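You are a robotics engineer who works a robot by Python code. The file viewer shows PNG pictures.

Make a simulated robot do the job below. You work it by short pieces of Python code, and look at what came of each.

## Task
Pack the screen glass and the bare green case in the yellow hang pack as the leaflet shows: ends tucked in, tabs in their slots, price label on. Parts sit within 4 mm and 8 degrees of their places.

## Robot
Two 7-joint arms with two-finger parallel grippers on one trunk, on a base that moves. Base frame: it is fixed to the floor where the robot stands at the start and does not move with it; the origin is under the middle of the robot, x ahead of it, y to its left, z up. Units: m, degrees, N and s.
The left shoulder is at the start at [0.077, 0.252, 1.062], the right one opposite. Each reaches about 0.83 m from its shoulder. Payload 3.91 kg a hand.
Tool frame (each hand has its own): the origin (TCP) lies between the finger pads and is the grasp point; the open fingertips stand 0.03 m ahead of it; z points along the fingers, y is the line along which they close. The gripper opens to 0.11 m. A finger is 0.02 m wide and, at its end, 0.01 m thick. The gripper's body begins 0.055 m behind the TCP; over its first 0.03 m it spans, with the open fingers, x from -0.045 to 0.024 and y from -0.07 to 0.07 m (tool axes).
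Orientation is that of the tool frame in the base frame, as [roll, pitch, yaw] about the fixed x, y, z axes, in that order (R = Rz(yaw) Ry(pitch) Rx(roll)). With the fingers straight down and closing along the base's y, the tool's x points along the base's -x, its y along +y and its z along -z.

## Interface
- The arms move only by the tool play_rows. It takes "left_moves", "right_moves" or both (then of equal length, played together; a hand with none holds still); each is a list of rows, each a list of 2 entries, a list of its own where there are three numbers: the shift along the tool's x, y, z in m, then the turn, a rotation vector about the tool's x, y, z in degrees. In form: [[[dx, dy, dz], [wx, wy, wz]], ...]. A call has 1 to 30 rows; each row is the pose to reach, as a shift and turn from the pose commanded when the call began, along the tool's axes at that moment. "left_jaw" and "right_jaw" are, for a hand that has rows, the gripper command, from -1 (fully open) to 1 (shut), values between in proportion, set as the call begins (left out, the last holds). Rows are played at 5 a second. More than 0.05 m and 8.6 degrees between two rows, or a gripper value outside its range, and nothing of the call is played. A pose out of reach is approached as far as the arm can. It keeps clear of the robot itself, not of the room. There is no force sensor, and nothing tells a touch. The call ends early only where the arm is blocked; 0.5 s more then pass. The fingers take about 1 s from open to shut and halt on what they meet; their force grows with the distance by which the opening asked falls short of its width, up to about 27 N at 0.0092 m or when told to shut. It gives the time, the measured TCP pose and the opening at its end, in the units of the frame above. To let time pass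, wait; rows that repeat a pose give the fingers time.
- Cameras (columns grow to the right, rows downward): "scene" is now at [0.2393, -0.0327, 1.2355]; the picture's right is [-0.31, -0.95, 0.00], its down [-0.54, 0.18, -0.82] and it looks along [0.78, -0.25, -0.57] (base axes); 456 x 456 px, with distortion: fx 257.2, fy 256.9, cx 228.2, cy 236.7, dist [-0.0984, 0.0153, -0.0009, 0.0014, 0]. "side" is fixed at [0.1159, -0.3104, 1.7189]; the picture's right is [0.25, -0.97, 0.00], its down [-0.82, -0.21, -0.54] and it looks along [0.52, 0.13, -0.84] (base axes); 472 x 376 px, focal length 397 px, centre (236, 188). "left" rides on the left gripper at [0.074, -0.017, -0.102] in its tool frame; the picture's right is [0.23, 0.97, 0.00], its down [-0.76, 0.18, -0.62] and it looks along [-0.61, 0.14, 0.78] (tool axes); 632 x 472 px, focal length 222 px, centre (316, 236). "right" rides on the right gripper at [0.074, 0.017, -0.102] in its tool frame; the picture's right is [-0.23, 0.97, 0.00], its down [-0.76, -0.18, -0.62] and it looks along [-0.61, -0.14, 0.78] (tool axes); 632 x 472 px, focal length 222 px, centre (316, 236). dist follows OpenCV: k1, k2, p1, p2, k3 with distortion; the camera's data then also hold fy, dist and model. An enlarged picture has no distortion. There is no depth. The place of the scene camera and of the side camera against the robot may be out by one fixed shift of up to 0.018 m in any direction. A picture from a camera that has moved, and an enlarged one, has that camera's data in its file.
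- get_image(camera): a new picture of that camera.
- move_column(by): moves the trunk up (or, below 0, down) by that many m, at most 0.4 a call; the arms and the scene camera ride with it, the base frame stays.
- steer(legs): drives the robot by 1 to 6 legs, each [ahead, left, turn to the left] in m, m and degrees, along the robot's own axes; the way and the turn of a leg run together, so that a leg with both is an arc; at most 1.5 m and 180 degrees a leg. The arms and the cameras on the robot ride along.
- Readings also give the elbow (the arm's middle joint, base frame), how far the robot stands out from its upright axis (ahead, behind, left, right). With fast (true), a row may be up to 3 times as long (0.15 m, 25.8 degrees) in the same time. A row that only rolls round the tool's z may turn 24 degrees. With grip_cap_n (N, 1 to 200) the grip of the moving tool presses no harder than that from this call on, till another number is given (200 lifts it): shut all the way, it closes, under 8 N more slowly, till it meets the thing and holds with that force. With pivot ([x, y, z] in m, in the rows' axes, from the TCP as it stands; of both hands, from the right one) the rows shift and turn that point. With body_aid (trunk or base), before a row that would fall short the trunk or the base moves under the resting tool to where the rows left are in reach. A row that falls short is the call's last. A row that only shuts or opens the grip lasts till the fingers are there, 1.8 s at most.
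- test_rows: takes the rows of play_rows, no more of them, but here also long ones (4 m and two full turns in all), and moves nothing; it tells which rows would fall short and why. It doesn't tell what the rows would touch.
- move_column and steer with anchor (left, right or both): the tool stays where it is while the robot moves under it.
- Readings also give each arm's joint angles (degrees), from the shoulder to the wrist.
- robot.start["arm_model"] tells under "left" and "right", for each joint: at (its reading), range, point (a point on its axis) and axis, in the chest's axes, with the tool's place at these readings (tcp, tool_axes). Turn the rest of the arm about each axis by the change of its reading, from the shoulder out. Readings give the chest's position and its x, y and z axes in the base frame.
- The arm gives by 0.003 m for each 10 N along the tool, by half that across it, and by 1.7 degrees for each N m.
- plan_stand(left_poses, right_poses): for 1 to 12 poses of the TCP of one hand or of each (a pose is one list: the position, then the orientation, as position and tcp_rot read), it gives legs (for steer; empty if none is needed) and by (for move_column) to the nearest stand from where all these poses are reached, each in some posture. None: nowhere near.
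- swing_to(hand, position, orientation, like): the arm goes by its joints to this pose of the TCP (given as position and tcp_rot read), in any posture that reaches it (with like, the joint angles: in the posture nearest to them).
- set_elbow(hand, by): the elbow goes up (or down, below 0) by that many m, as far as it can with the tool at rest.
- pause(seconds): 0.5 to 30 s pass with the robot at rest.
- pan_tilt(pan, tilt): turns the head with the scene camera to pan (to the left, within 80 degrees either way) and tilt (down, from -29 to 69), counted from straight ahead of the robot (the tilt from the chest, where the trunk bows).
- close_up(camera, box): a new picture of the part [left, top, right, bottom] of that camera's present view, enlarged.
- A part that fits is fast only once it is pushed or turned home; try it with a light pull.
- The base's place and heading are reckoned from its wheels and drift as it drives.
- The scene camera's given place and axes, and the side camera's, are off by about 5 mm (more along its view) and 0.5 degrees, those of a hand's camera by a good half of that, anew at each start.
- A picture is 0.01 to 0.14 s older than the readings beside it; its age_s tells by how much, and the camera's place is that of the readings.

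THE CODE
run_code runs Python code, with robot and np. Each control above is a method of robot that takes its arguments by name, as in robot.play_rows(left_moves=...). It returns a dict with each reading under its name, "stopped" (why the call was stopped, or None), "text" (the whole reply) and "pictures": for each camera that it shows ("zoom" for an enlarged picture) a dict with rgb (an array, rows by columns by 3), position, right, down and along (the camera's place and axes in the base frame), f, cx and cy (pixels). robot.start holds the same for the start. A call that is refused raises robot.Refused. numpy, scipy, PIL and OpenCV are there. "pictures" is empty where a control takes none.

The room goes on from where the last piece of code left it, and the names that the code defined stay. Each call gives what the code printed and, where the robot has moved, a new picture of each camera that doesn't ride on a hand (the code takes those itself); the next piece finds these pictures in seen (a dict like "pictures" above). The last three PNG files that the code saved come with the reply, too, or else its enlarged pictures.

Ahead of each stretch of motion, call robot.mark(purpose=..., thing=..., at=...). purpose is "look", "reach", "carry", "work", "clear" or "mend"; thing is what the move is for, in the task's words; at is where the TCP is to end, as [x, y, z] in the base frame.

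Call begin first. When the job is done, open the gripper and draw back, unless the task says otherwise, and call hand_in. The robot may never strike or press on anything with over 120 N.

Request:
begin()

```text
The code runs in /workdir/runs/start0.
time: 0.0
left_position: [0.4016, 0.1596, 1.0635]
left_tcp_rot: [-180.0, 0.0, -179.9]
left_finger_gap: 0.1098
left_joint angles: [129.9, 36.9, -62.5, 116.6, -68.5, 115.2, -94.0]
left_elbow: [0.3561, 0.4292, 1.1114]
right_position: [0.3494, -0.5074, 1.0636]
right_tcp_rot: [180.0, 0.1, 180.0]
right_finger_gap: 0.1099
right_joint angles: [57.2, 109.5, -5.3, 109.3, 114.1, -102.7, 16.9]
right_elbow: [0.0572, -0.5667, 1.1716]
trunk travel left (down, up): [-0.325, 0.189]
robot x, y, heading: [0.0016, -0.0001, -0.1]
stands out: [0.453, 0.311, 0.505, 0.638]
chest position: [0.0603, -0.0001, 1.0735]
chest axes: [[0.8457, 0.0, -0.5337], [0.0, 1.0, 0.0], [0.5337, 0.0, 0.8457]]
head pan, tilt: [-18.0, 34.9]
at 0 s; pictures: scene, side
```

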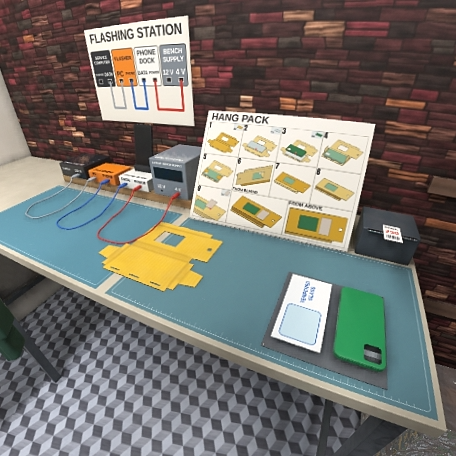

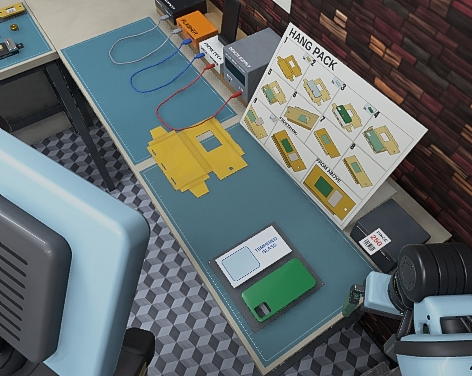

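```python
import numpy as np, cv2
from PIL import Image
print(robot.start.keys())
print(robot.start['arm_model'])
def save(p,name):
    Image.fromarray(p['rgb']).save(name)
r=robot.close_up(camera='scene',box=[185,105,380,260]); save(r['pictures']['zoom'],'a.png')
print({k:v for k,v in r['pictures']['zoom'].items() if k!='rgb'}, r['pictures']['zoom']['rgb'].shape)
r=robot.close_up(camera='side',box=[235,20,435,230]); save(r['pictures']['zoom'],'b.png')
r=robot.close_up(camera='scene',box=[90,200,230,310]); save(r['pictures']['zoom'],'c.png')
```

```text
dict_keys(['stopped', 'text', 'time', 'left_position', 'left_tcp_rot', 'left_finger_gap', 'left_joint angles', 'left_elbow', 'right_position', 'right_tcp_rot', 'right_finger_gap', 'right_joint angles', 'right_elbow', 'trunk travel left (down, up)', 'robot x, y, heading', 'stands out', 'chest position', 'chest axes', 'head pan, tilt', 'pictures', 'arm_model'])
{'left': {'at': [129.89, 36.9, -62.5, 116.55, -68.52, 115.16, -93.96], 'range': [[-66.0, 170.0], [-23.0, 147.0], [-147.0, 147.0], [2.0, 144.0], [-164.0, 164.0], [-115.0, 115.0], [-172.0, 172.0]], 'point': [[0.02, 0.182, 0.0], [0.02, 0.252, 0.0], [0.0813, 0.312, 0.0512], [0.2276, 0.4306, 0.1916], [0.2285, 0.3484, 0.2533], [0.1922, 0.1598, 0.3355], [0.2215, 0.1598, 0.2889]], 'axis': [[0.0, -1.0, 0.0], [-0.6413, 0.0, 0.7673], [-0.6135, -0.6005, -0.5128], [0.7816, -0.3693, -0.5027], [0.1737, 0.9029, -0.3932], [0.8437, 0.0696, 0.5323], [-0.5336, 0.0001, 0.8458]], 'slides': [False, False, False, False, False, False, False], 'tcp': [0.2936, 0.1598, 0.1748], 'tool_axes': [[-0.8458, -0.0005, -0.5336], [-0.0004, 1.0, -0.0004], [0.5336, -0.0001, -0.8458]]}, 'right': {'at': [57.16, 109.53, -5.28, 109.26, 114.07, -102.75, 16.89], 'range': [[-66.0, 170.0], [-23.0, 147.0], [-147.0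, 147.0], [2.0, 144.0], [-164.0, 164.0], [-115.0, 115.0], [-172.0, 172.0]], 'point': [[0.02, -0.182, 0.0], [0.02, -0.252, 0.0], [-0.008, -0.3461, 0.0181], [-0.0551, -0.5666, 0.084], [0.009, -0.5659, 0.1644], [0.1492, -0.507, 0.3076], [0.1786, -0.507, 0.2611]], 'axis': [[0.0, -1.0, 0.0], [-0.5423, 0.0, -0.8402], [-0.2809, -0.9425, 0.1813], [-0.7386, 0.3329, 0.5862], [0.6712, 0.2818, 0.6857], [0.2436, -0.9574, 0.155], [0.5348, -0.0007, -0.845]], 'slides': [False, False, False, False, False, False, False], 'tcp': [0.2508, -0.5071, 0.1471], 'tool_axes': [[-0.845, 0.0018, -0.5348], [0.0019, 1.0, 0.0004], [0.5348, -0.0007, -0.845]]}}
{'position': array([ 0.2393, -0.0327,  1.2355]), 'right': array([-0.3087, -0.9512,  0.    ]), 'down': array([-0.544 ,  0.1765, -0.8203]), 'along': array([ 0.7802, -0.2532, -0.572 ]), 'f': 571.3, 'cx': 98.8, 'cy': 356.2, 'age_s': 0.092} (456, 456, 3)
at 0 s; pictures: a.png, b.png, c.png
```

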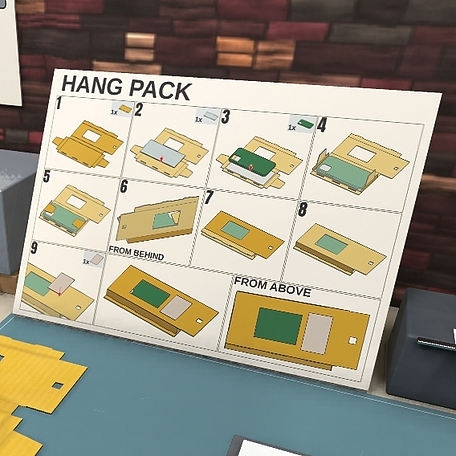

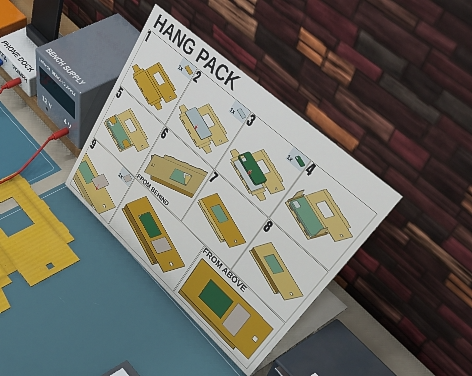

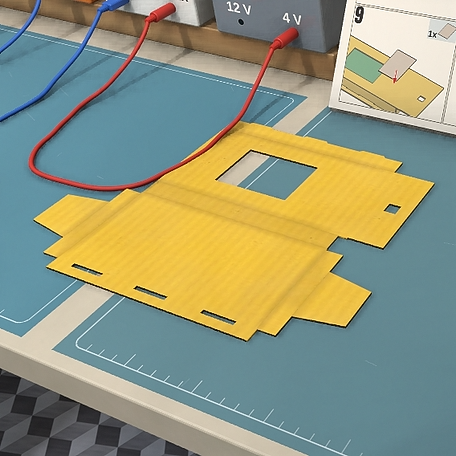

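```python
def zoom(cam,box,name=None):
    r=robot.close_up(camera=cam,box=box); p=r['pictures']['zoom']
    if name: save(p,name)
    return p
def montage(ps,cols,name,scale=1):
    ims=[p['rgb'] if isinstance(p,dict) else p for p in ps]
    h=max(i.shape[0] for i in ims); w=max(i.shape[1] for i in ims)
    rows=(len(ims)+cols-1)//cols
    M=np.zeros((rows*h,cols*w,3),np.uint8)
    for k,i in enumerate(ims):
        M[(k//cols)*h:(k//cols)*h+i.shape[0],(k%cols)*w:(k%cols)*w+i.shape[1]]=i
    if scale!=1: M=cv2.resize(M,None,fx=scale,fy=scale,interpolation=cv2.INTER_CUBIC)
    Image.fromarray(M).save(name)
cs=[(222,141),(256,144),(296,149),(344,155),(216,170),(252,175),(291,181),(336,189),(209,204),(255,211),(316,221)]
ps=[zoom('scene',[c[0]-26,c[1]-26,c[0]+26,c[1]+26]) for c in cs]
montage(ps[:4],2,'a.png',1.3);montage(ps[4:8],2,'b.png',1.3);
ps[-1]=zoom('scene',[280,185,352,257]);ps[-2]=zoom('scene',[222,180,288,246])
montage(ps[8:],2,'c.png',1.3)
```

```text
at 0 s; pictures: a.png, b.png, c.png
```

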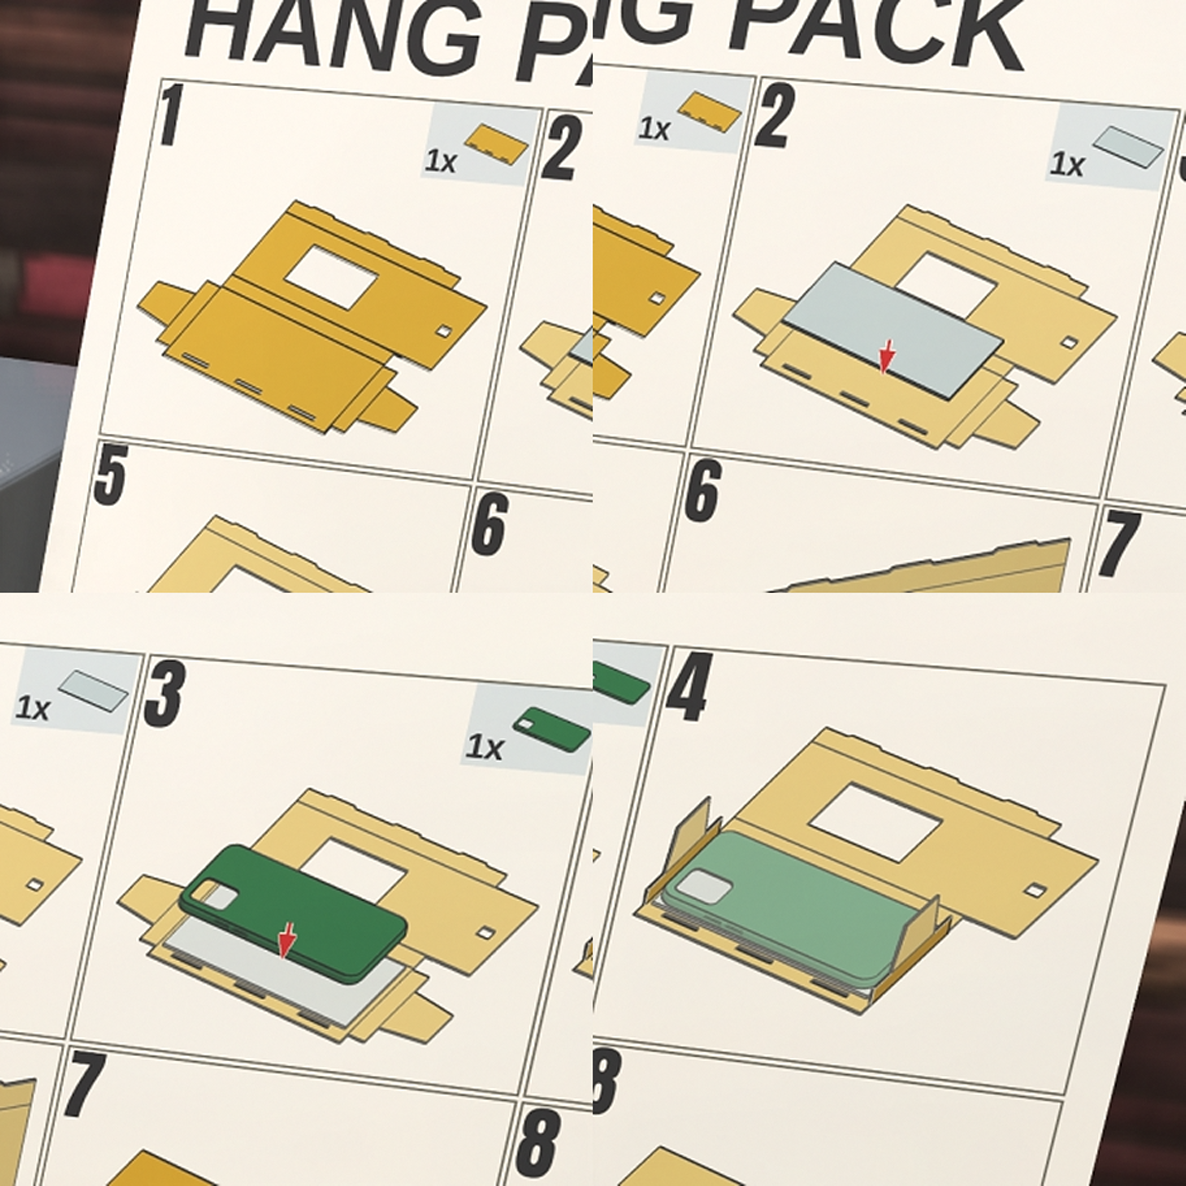

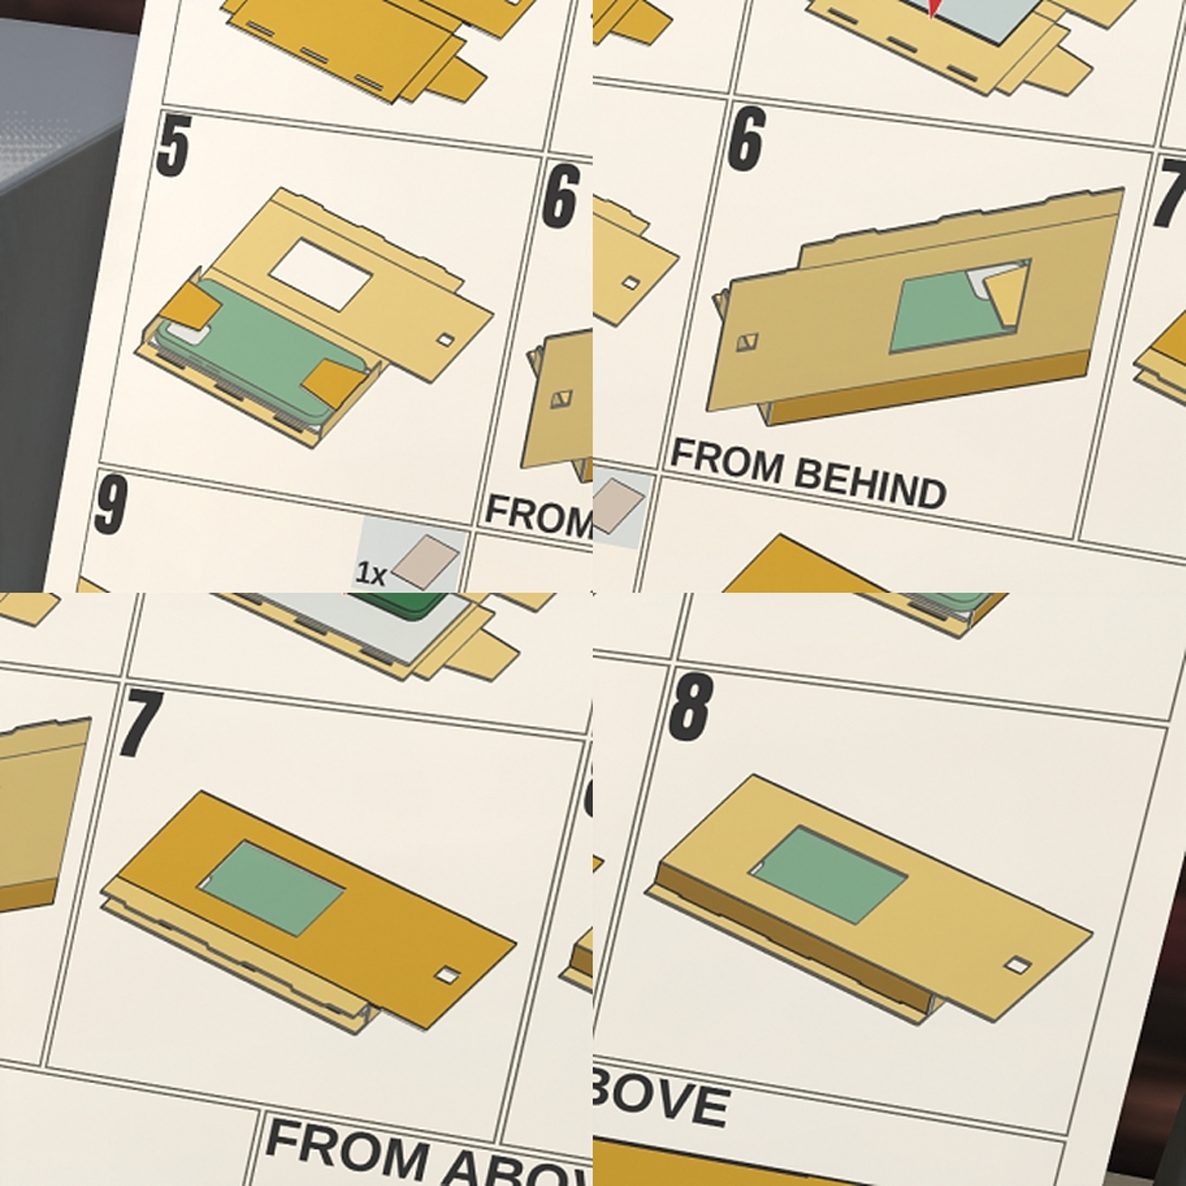

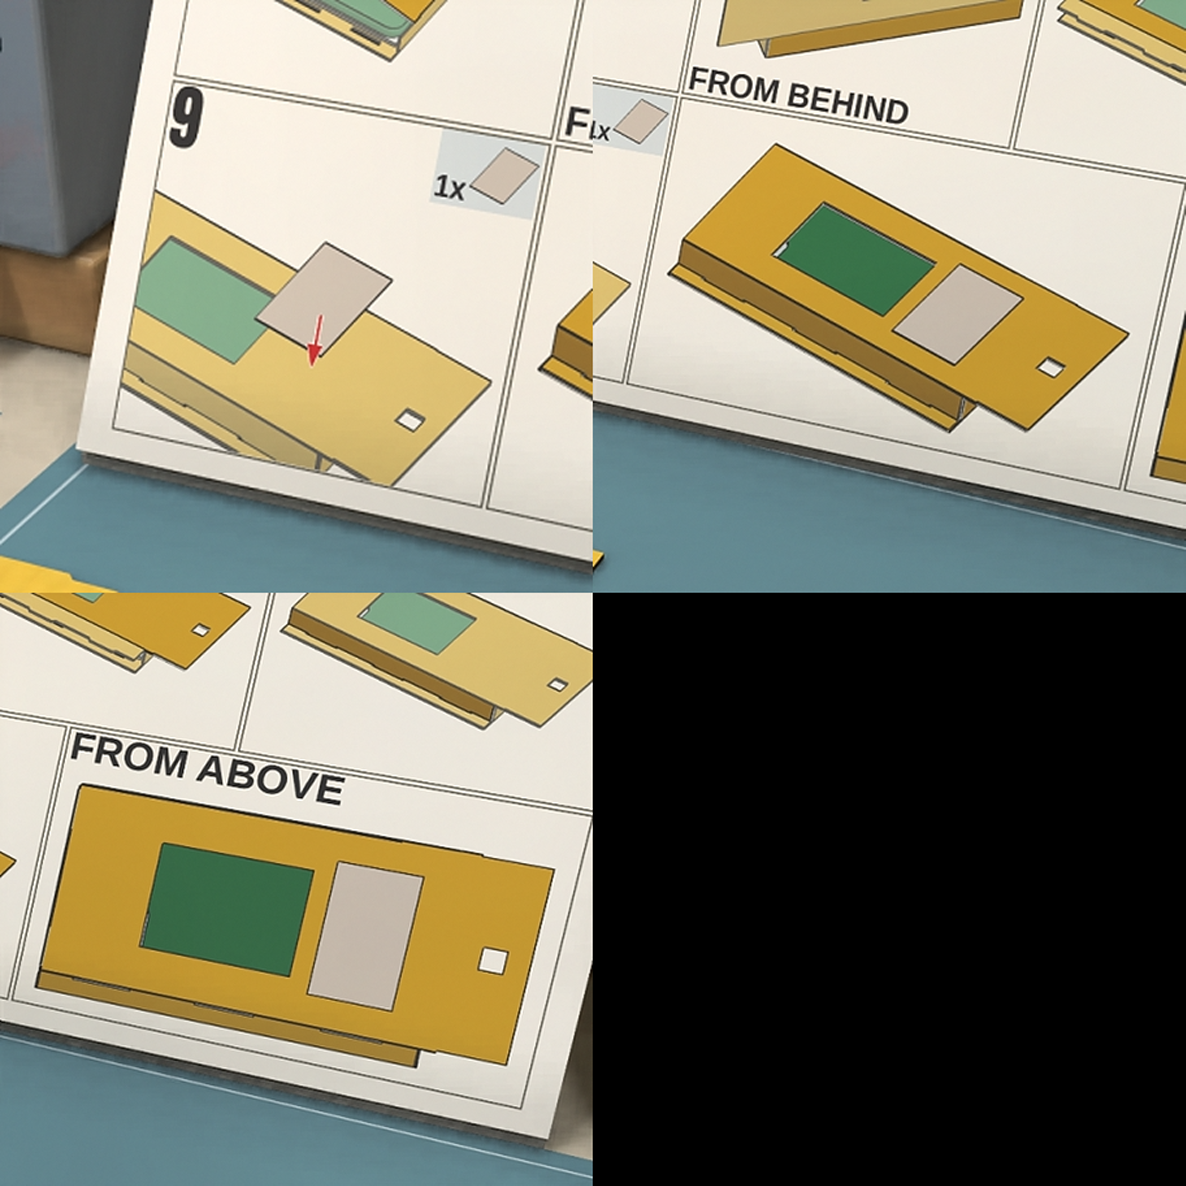

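```python
ps=[zoom('scene',[255,255,405,405]),zoom('scene',[345,190,430,275]),zoom('scene',[372,213,412,253]),zoom('side',[205,215,330,340]),zoom('side',[340,190,440,290]),zoom('side',[140,105,255,210])]
montage(ps[:3],2,'a.png',1.3);montage(ps[3:],2,'b.png',1.3)
L=robot.get_image(camera='left')['pictures']['left'];R=robot.get_image(camera='right')['pictures']['right']
montage([L,R],1,'c.png',1.4)
for p in (L,R): print({k:v for k,v in p.items() if k!='rgb'})
```

```text
{'position': array([0.3274, 0.1427, 1.1661]), 'right': array([-0.2276,  0.9737,  0.    ]), 'down': array([0.7618, 0.178 , 0.6229]), 'along': array([ 0.6066,  0.1418, -0.7823]), 'f': 221.9, 'cx': 316.0, 'cy': 236.0, 'age_s': 0.081}
{'position': array([ 0.2766, -0.4891,  1.1666]), 'right': array([2.295e-01, 9.733e-01, 1.000e-04]), 'down': array([ 0.7597, -0.1791,  0.625 ]), 'along': array([ 0.6084, -0.1434, -0.7805]), 'f': 221.9, 'cx': 316.0, 'cy': 236.0, 'age_s': 0.104}
at 0 s; pictures: a.png, b.png, c.png
```

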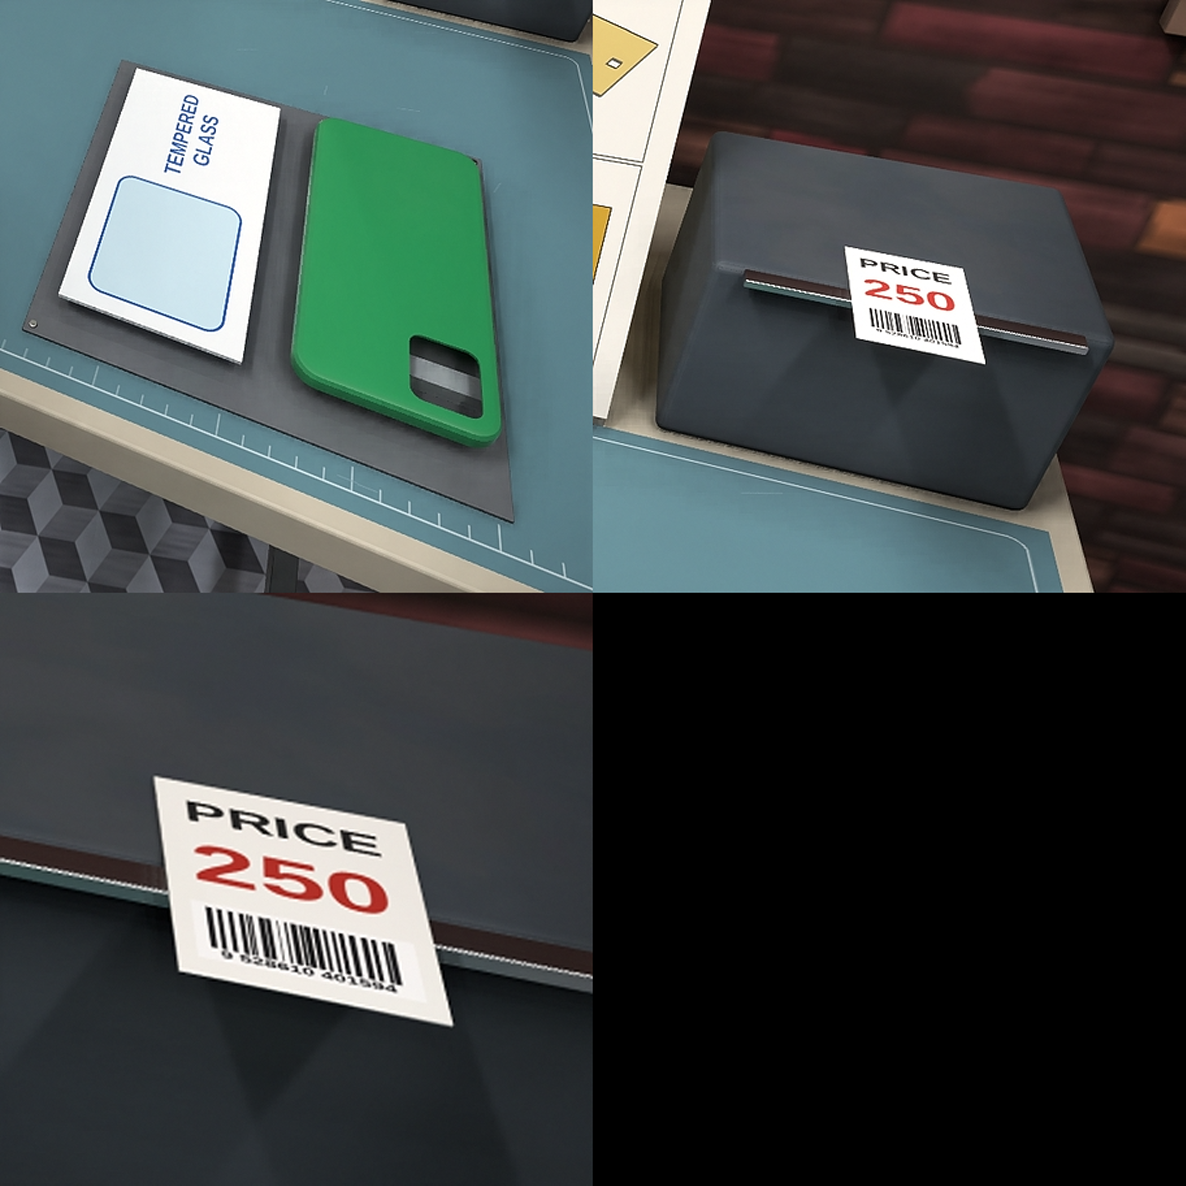

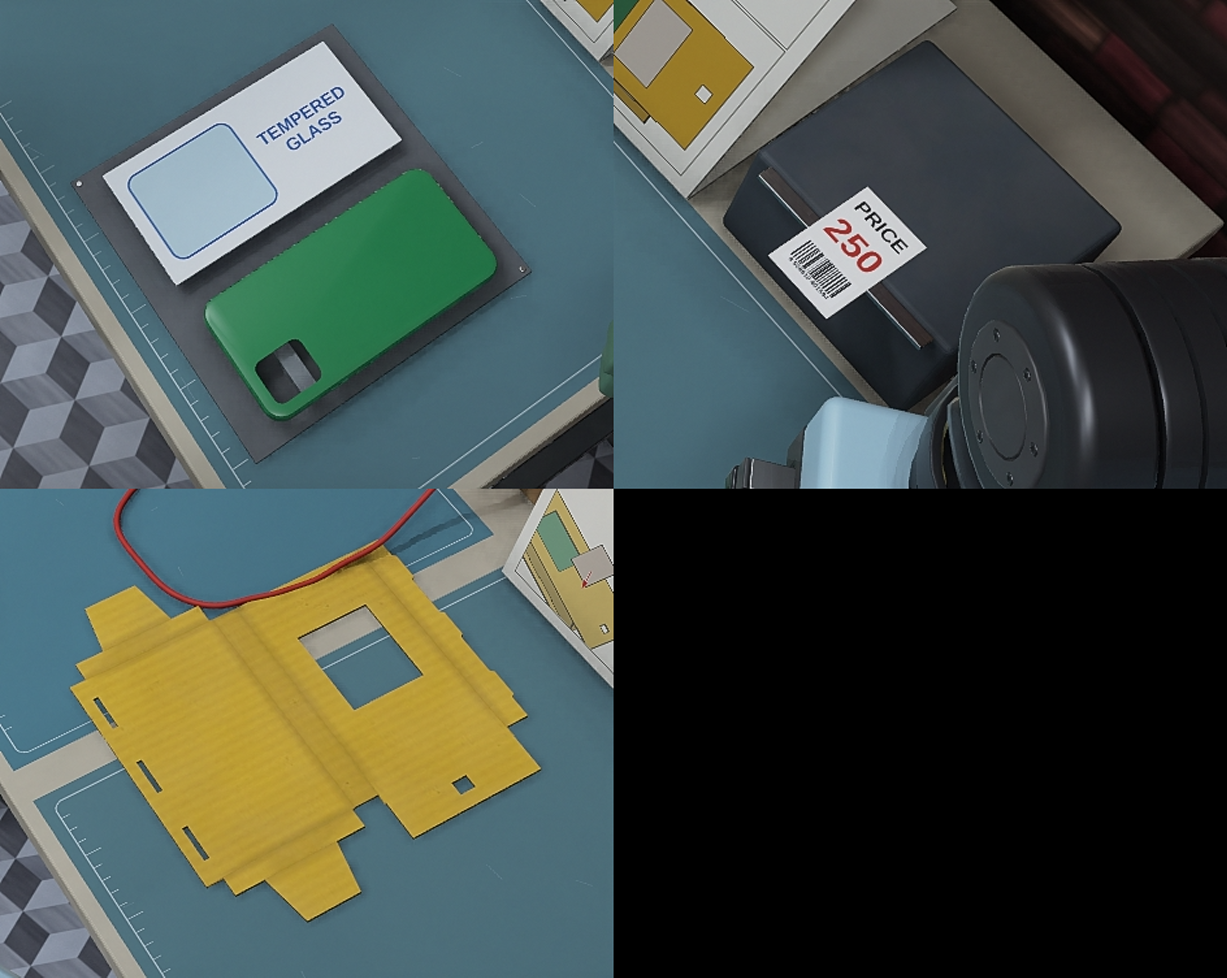

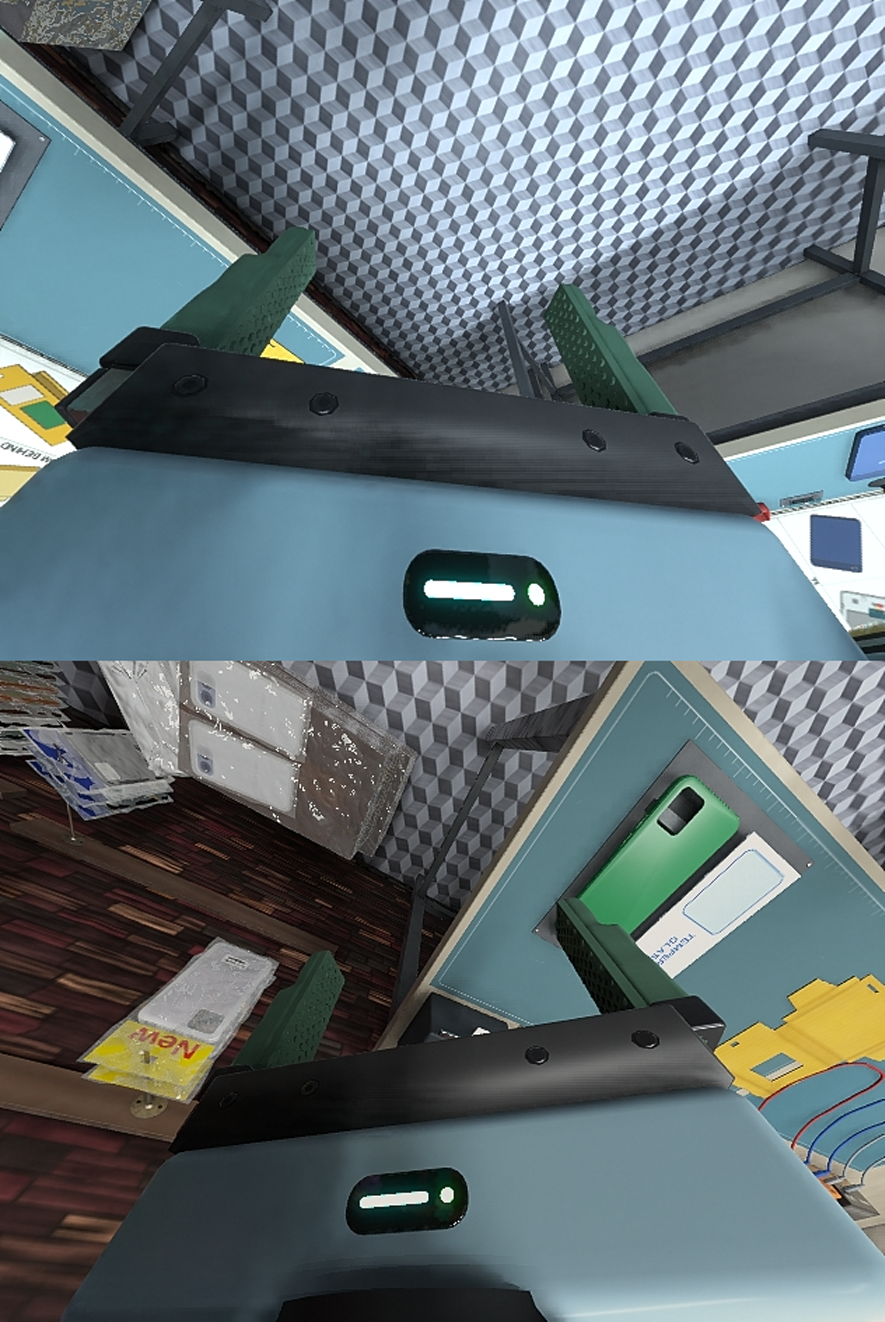

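```python
def ray(p,u,v):
    d=np.array(p['along'])+(u-p['cx'])/p['f']*np.array(p['right'])+(v-p['cy'])/p['f']*np.array(p['down'])
    return np.array(p['position'],float),d/np.linalg.norm(d)
def onz(p,u,v,z):
    o,d=ray(p,u,v); return o+d*(z-o[2])/d[2]
def tri(obs):
    A=np.zeros((3,3));b=np.zeros(3);rs=[]
    for p,u,v in obs:
        o,d=ray(p,u,v);M=np.eye(3)-np.outer(d,d);A+=M;b+=M@o;rs.append((o,M))
    x=np.linalg.solve(A,b)
    return x,[round(float(np.linalg.norm(M@(x-o))),4) for o,M in rs]
def proj(p,X):
    X=np.asarray(X,float);d=X-np.array(p['position']);z=d@np.array(p['along'])
    return np.stack([p['cx']+p['f']*(d@np.array(p['right']))/z,p['cy']+p['f']*(d@np.array(p['down']))/z],-1)
def show(p,name,s=2.4,step=50):
    im=cv2.resize(p['rgb'],None,fx=s,fy=s,interpolation=cv2.INTER_CUBIC).copy()
    h,w=p['rgb'].shape[:2]
    Image.fromarray(im).save(name)
np.set_printoptions(precision=4,suppress=True)
Zs=zoom('scene',[92,200,228,336]);Zd=zoom('side',[140,112,256,204]);Zr=zoom('right',[500,200,632,320])
show(Zs,'a.png',2.5);show(Zd,'b.png',2.5);show(Zr,'c.png',2)
for p in (Zs,Zd,Zr): print(p['rgb'].shape,{k:v for k,v in p.items() if k!='rgb'})
```

```text
(456, 456, 3) {'position': array([ 0.2393, -0.0327,  1.2355]), 'right': array([-0.3087, -0.9512,  0.    ]), 'down': array([-0.544 ,  0.1765, -0.8203]), 'along': array([ 0.7802, -0.2532, -0.572 ]), 'f': 822.3, 'cx': 456.5, 'cy': 121.8, 'age_s': 0.092}
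(376, 472, 3) {'position': array([ 0.1159, -0.3104,  1.7189]), 'right': array([ 0.2455, -0.9694,  0.    ]), 'down': array([-0.8161, -0.2066, -0.5398]), 'along': array([ 0.5233,  0.1325, -0.8418]), 'f': 1615.7, 'cx': 390.6, 'cy': 310.1, 'age_s': 0.096}
(472, 632, 3) {'position': array([ 0.2766, -0.4891,  1.1666]), 'right': array([0.2295, 0.9733, 0.0001]), 'down': array([ 0.7597, -0.1791,  0.625 ]), 'along': array([ 0.6084, -0.1434, -0.7805]), 'f': 872.8, 'cx': -610.9, 'cy': 141.6, 'age_s': 0.104}
at 0 s; pictures: a.png, b.png, c.png
```

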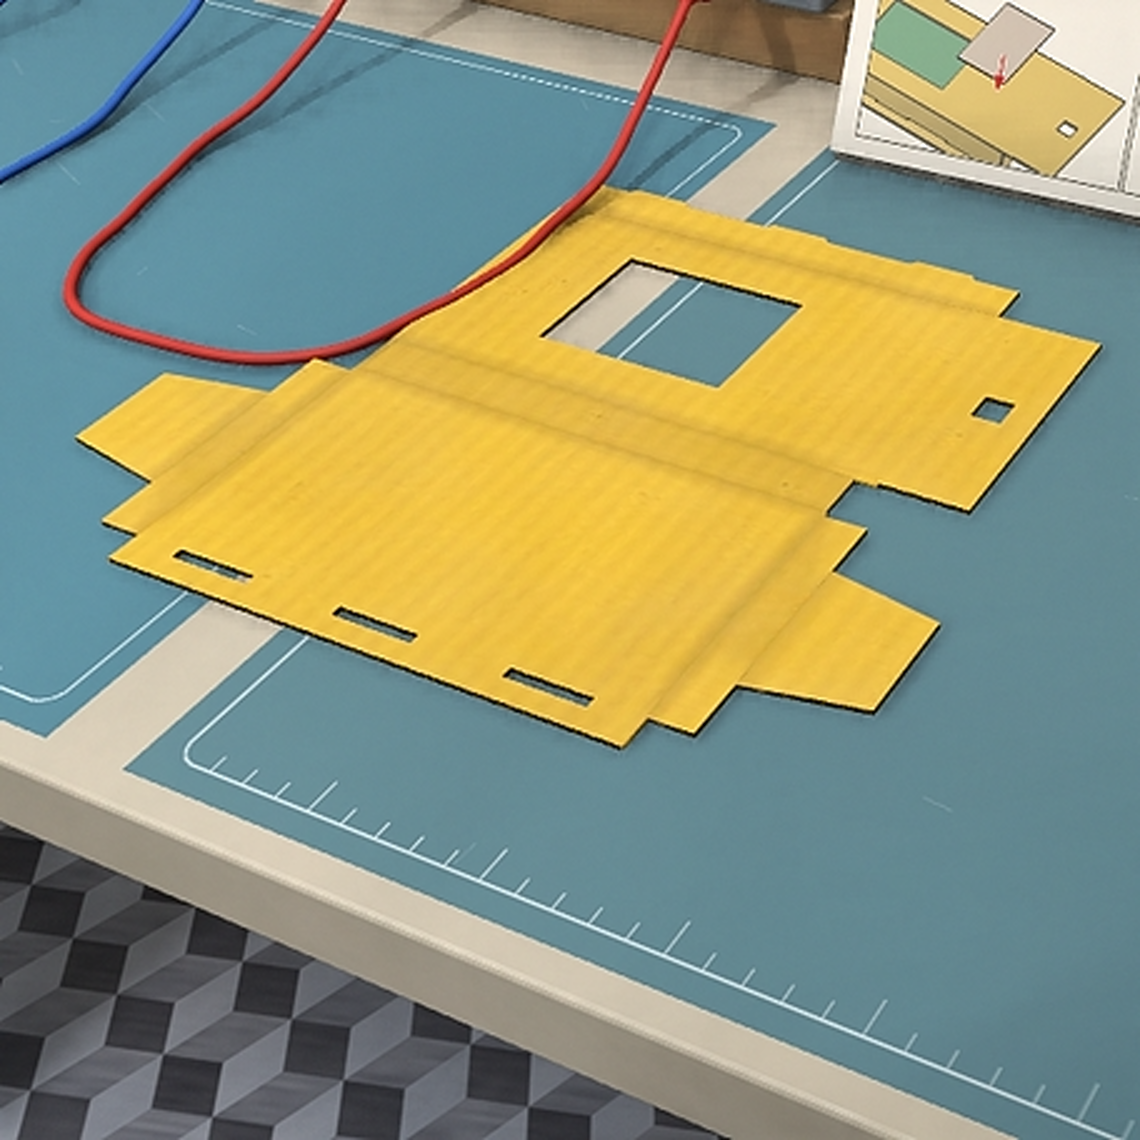

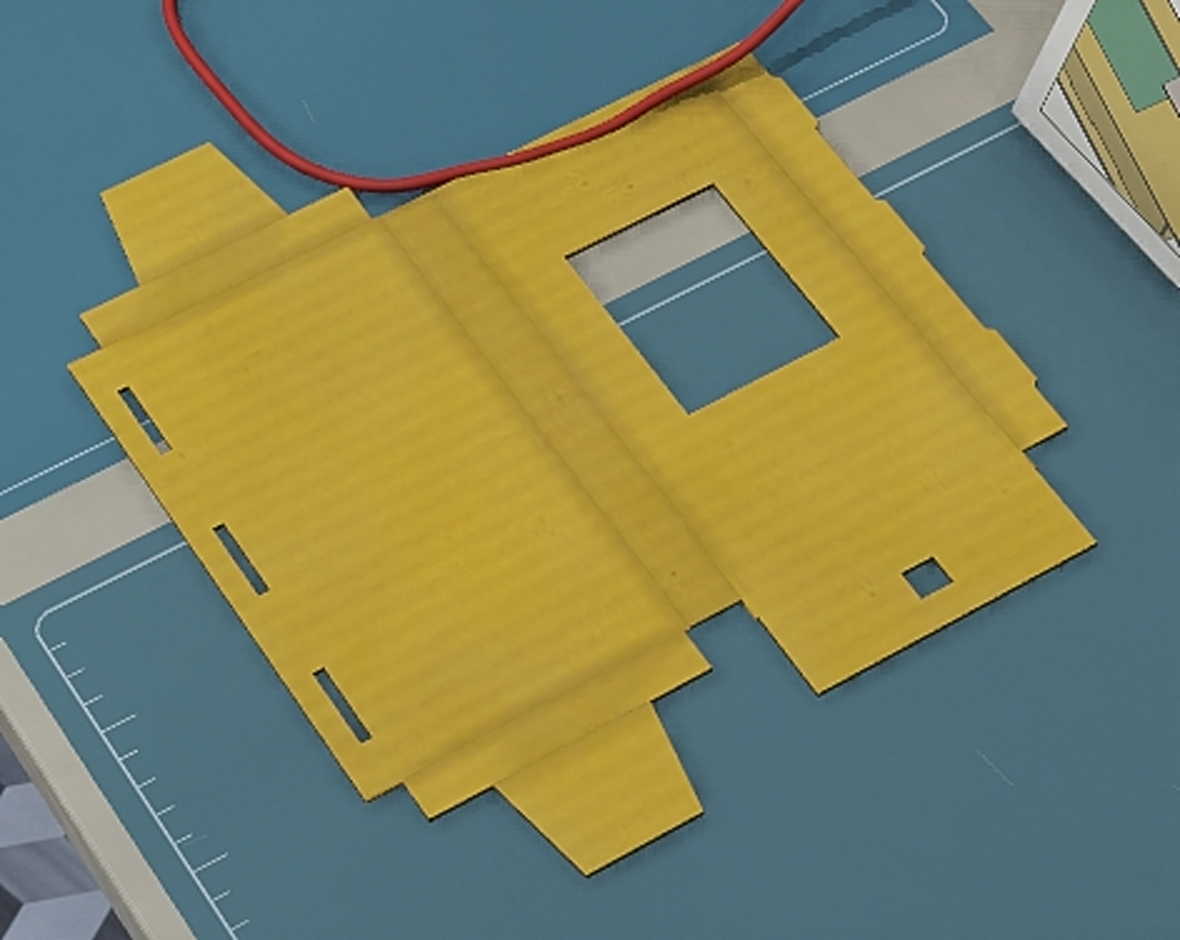

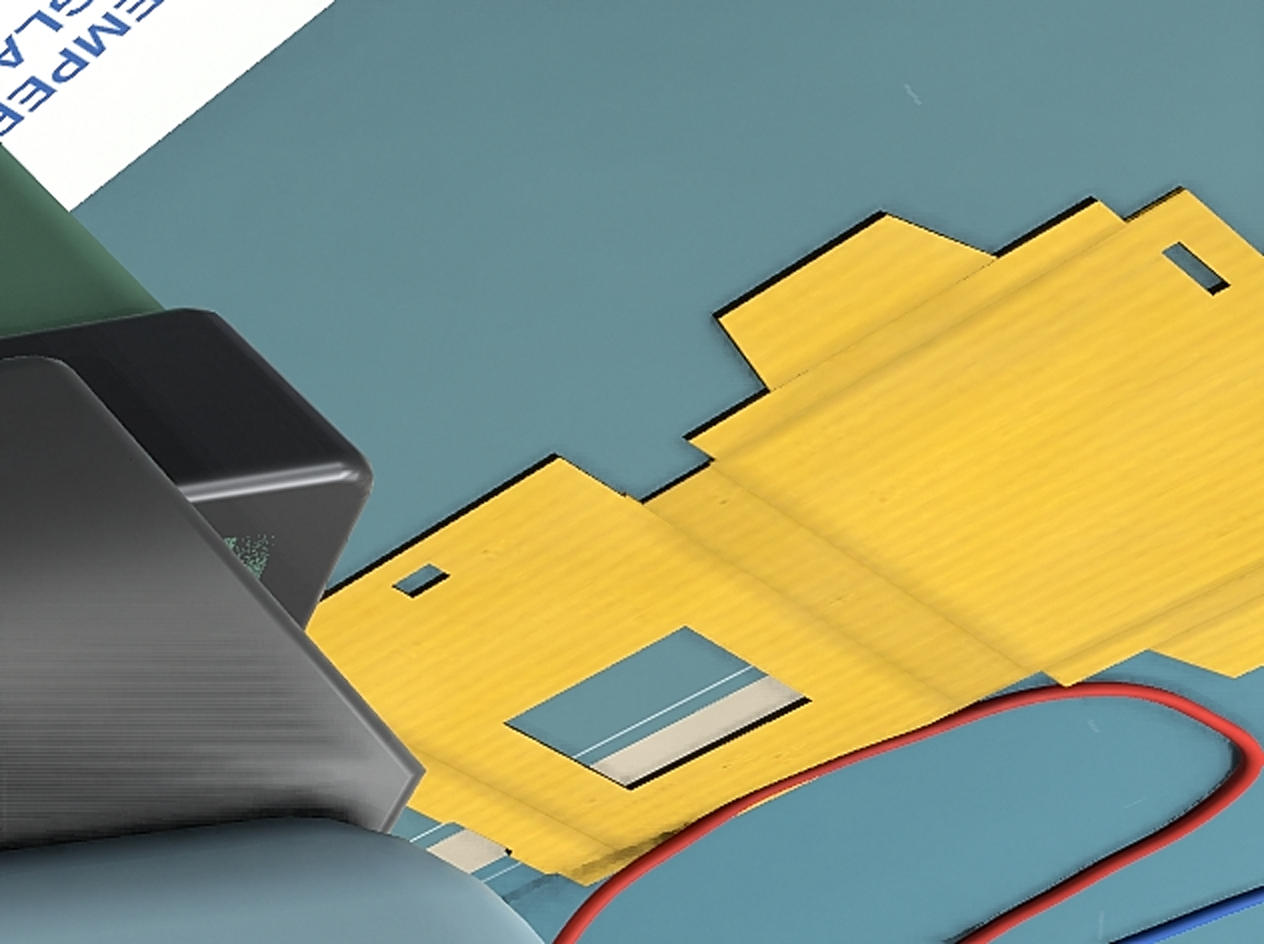

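```python
pts={
'base_FL':((108,558),(68,365),None),
'base_FR':((622,745),(366,799),(1185,190)),
'wallR_F':((694,733),(430,818),(1096,202)),
'wallR_B':((866,529),(711,667),(689,440)),
'flapR_F':((874,709),(588,874),(885,215)),
'flapR_B':((939,625),(703,811),(718,319)),
'flapRroot_F':((738,685),(496,786),(997,259)),
'flapRroot_B':((835,571),(652,702),(769,392)),
'wallL_F':((103,521),(80,316),None),
'wallL_B':((315,359),(347,187),(1066,686)),
'flapL_F':((76,437),(101,194),None),
'flapL_B':((165,374),(208,143),(1234,678)),
'flapLroot_F':((152,481),(137,285),None),
'flapLroot_B':((270,392),(287,214),(1148,650)),
'hang_F':((969,509),(820,692),(558,459)),
'hang_B':((1101,344),(1097,543),None),
'fw_R':((1019,291),(1067,426),None),
'fw_Rroot':((1000,316),(1024,450),None),
'win_FL':((541,336),(566,257),(811,702)),
'win_BL':((632,259),(714,184),(629,790)),
'win_BR':((802,304),(840,336),(505,723)),
'win_FR':((720,386),(689,414),(686,627)),
'spine_R0':((828,515),(689,629),(714,463)),
'spine_R1':((854,482),(741,601),(645,504)),
'spine_L0':((349,371),(372,219),(1043,672)),
'base_Rn':((648,719),(403,782),(1127,222)),
'base_Ln':((138,532),(102,349),None),
'fw_L':((603,186),(742,40),(585,886)),
'slot1a':((172,555),(117,391),None),'slot1b':((254,575),(172,449),None),
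'slot3a':((502,676),(312,673),(1230,287)),'slot3b':((595,698),(371,737),(1162,253)),
}
P={}
for k,(a,b,c) in pts.items():
    o2=[(Zs,a[0]/2.5,a[1]/2.5),(Zd,b[0]/2.5,b[1]/2.5)]
    o3=o2+([(Zr,c[0]/2,c[1]/2)] if c else [])
    x2,e2=tri(o2);x3,e3=tri(o3);P[k]=x3
    print(k,x2,e2,x3,e3)
```

```text
base_FL [0.7192 0.0999 0.8605] [0.0047, 0.0047] [0.7192 0.0999 0.8605] [0.0047, 0.0047]
base_FR [ 0.6104 -0.0232  0.857 ] [0.0043, 0.0043] [ 0.6153 -0.0228  0.8523] [0.004, 0.0053, 0.0023]
wallR_F [ 0.6096 -0.0405  0.8561] [0.0044, 0.0044] [ 0.614  -0.0403  0.8523] [0.0039, 0.0054, 0.0027]
wallR_B [ 0.6714 -0.0964  0.8561] [0.0044, 0.0044] [ 0.6755 -0.0968  0.853 ] [0.0041, 0.0052, 0.0023]
flapR_F [ 0.6041 -0.0843  0.8556] [0.0043, 0.0043] [ 0.6075 -0.0845  0.8527] [0.0038, 0.0052, 0.0022]
flapR_B [ 0.6295 -0.1068  0.8547] [0.0042, 0.0042] [ 0.6327 -0.1073  0.8526] [0.0036, 0.0052, 0.0026]
flapRroot_F [ 0.6234 -0.0535  0.8553] [0.0045, 0.0045] [ 0.6271 -0.0535  0.8526] [0.0039, 0.0054, 0.0027]
flapRroot_B [ 0.6571 -0.0849  0.8562] [0.0043, 0.0043] [ 0.6613 -0.0852  0.853 ] [0.0039, 0.0053, 0.0026]
wallL_F [0.7355 0.1024 0.861 ] [0.0045, 0.0045] [0.7355 0.1024 0.861 ] [0.0045, 0.0045]
wallL_B [0.7993 0.0478 0.8588] [0.0046, 0.0046] [0.8076 0.0491 0.8528] [0.0048, 0.0055, 0.003]
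flapL_F [0.7778 0.1128 0.861 ] [0.0047, 0.0047] [0.7778 0.1128 0.861 ] [0.0047, 0.0047]
flapL_B [0.8037 0.0906 0.8602] [0.0046, 0.0046] [0.8137 0.0928 0.8529] [0.0049, 0.0057, 0.0035]
flapLroot_F [0.7493 0.0909 0.8613] [0.0043, 0.0043] [0.7493 0.0909 0.8613] [0.0043, 0.0043]
flapLroot_B [0.7854 0.0605 0.8593] [0.0045, 0.0045] [0.7942 0.0621 0.8528] [0.0047, 0.0056, 0.0033]
hang_F [ 0.6715 -0.1258  0.8553] [0.0045, 0.0045] [ 0.6748 -0.1263  0.8532] [0.0041, 0.0053, 0.0024]
hang_B [ 0.7351 -0.1842  0.8556] [0.0046, 0.0046] [ 0.7351 -0.1842  0.8556] [0.0046, 0.0046]
fw_R [ 0.7702 -0.1673  0.8564] [0.0046, 0.0046] [ 0.7702 -0.1673  0.8564] [0.0046, 0.0046]
fw_Rroot [ 0.7599 -0.1581  0.8556] [0.0044, 0.0044] [ 0.7599 -0.1581  0.8556] [0.0044, 0.0044]
win_FL [ 0.7917 -0.0188  0.8575] [0.0046, 0.0046] [ 0.798  -0.0187  0.8533] [0.0046, 0.0055, 0.003]
win_BL [ 0.8279 -0.0509  0.8568] [0.0046, 0.0046] [ 0.8338 -0.0511  0.8531] [0.0047, 0.0054, 0.0029]
win_BR [ 0.7848 -0.0996  0.8564] [0.0047, 0.0047] [ 0.7891 -0.1001  0.8537] [0.0046, 0.0053, 0.0023]
win_FR [ 0.7474 -0.0678  0.8581] [0.0045, 0.0045] [ 0.7529 -0.0681  0.854 ] [0.0043, 0.0053, 0.0026]
spine_R0 [ 0.6816 -0.0875  0.8555] [0.0042, 0.0042] [ 0.6852 -0.0879  0.8532] [0.0038, 0.005, 0.0025]
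spine_R1 [ 0.6945 -0.0977  0.8544] [0.0045, 0.0045] [ 0.6978 -0.0982  0.8527] [0.004, 0.0054, 0.0028]
spine_L0 [0.7912 0.038  0.8575] [0.0048, 0.0048] [0.7984 0.0389 0.8527] [0.0049, 0.0057, 0.0033]
base_Rn [ 0.6182 -0.0303  0.8559] [0.0044, 0.0044] [ 0.6225 -0.0301  0.8522] [0.0039, 0.0053, 0.0025]
base_Ln [0.7255 0.0922 0.8624] [0.0048, 0.0048] [0.7255 0.0922 0.8624] [0.0048, 0.0048]
fw_L [ 0.881  -0.0452  0.8563] [0.0027, 0.0027] [ 0.8855 -0.0455  0.8541] [0.0027, 0.0036, 0.0028]
slot1a [0.7134 0.0832 0.8618] [0.0046, 0.0046] [0.7134 0.0832 0.8618] [0.0046, 0.0046]
slot1b [0.6998 0.0625 0.8604] [0.0046, 0.0046] [0.6998 0.0625 0.8604] [0.0046, 0.0046]
slot3a [0.6425 0.0027 0.8581] [0.0045, 0.0045] [0.6488 0.0036 0.8526] [0.0042, 0.0056, 0.0029]
slot3b [ 0.6279 -0.0186  0.8577] [0.0043, 0.0043] [ 0.6334 -0.0181  0.8529] [0.0039, 0.0054, 0.0028]
at 0 s; pictures: none, as the robot has not moved
```

```python
Gs=zoom('scene',[255,255,405,405]);Gd=zoom('side',[205,215,330,340]);Gr=zoom('right',[370,40,600,250])
show(Gs,'a.png',2.5);show(Gd,'b.png',2.5);show(Gr,'c.png',2)
S0=robot.get_image(camera='scene')['pictures']['scene'];D0=robot.get_image(camera='side')['pictures']['side']
print({k:v for k,v in S0.items() if k!='rgb'})
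```

```text
{'position': array([ 0.2393, -0.0327,  1.2355]), 'right': array([-0.3087, -0.9512,  0.    ]), 'down': array([-0.544 ,  0.1765, -0.8203]), 'along': array([ 0.7802, -0.2532, -0.572 ]), 'f': 257.2, 'cx': 228.2, 'cy': 236.7, 'fy': 256.9, 'dist': array([-0.0984,  0.0153, -0.0009,  0.0014,  0.    ]), 'model': 'radial', 'age_s': 0.092}
at 0 s; pictures: a.png, b.png, c.png
```

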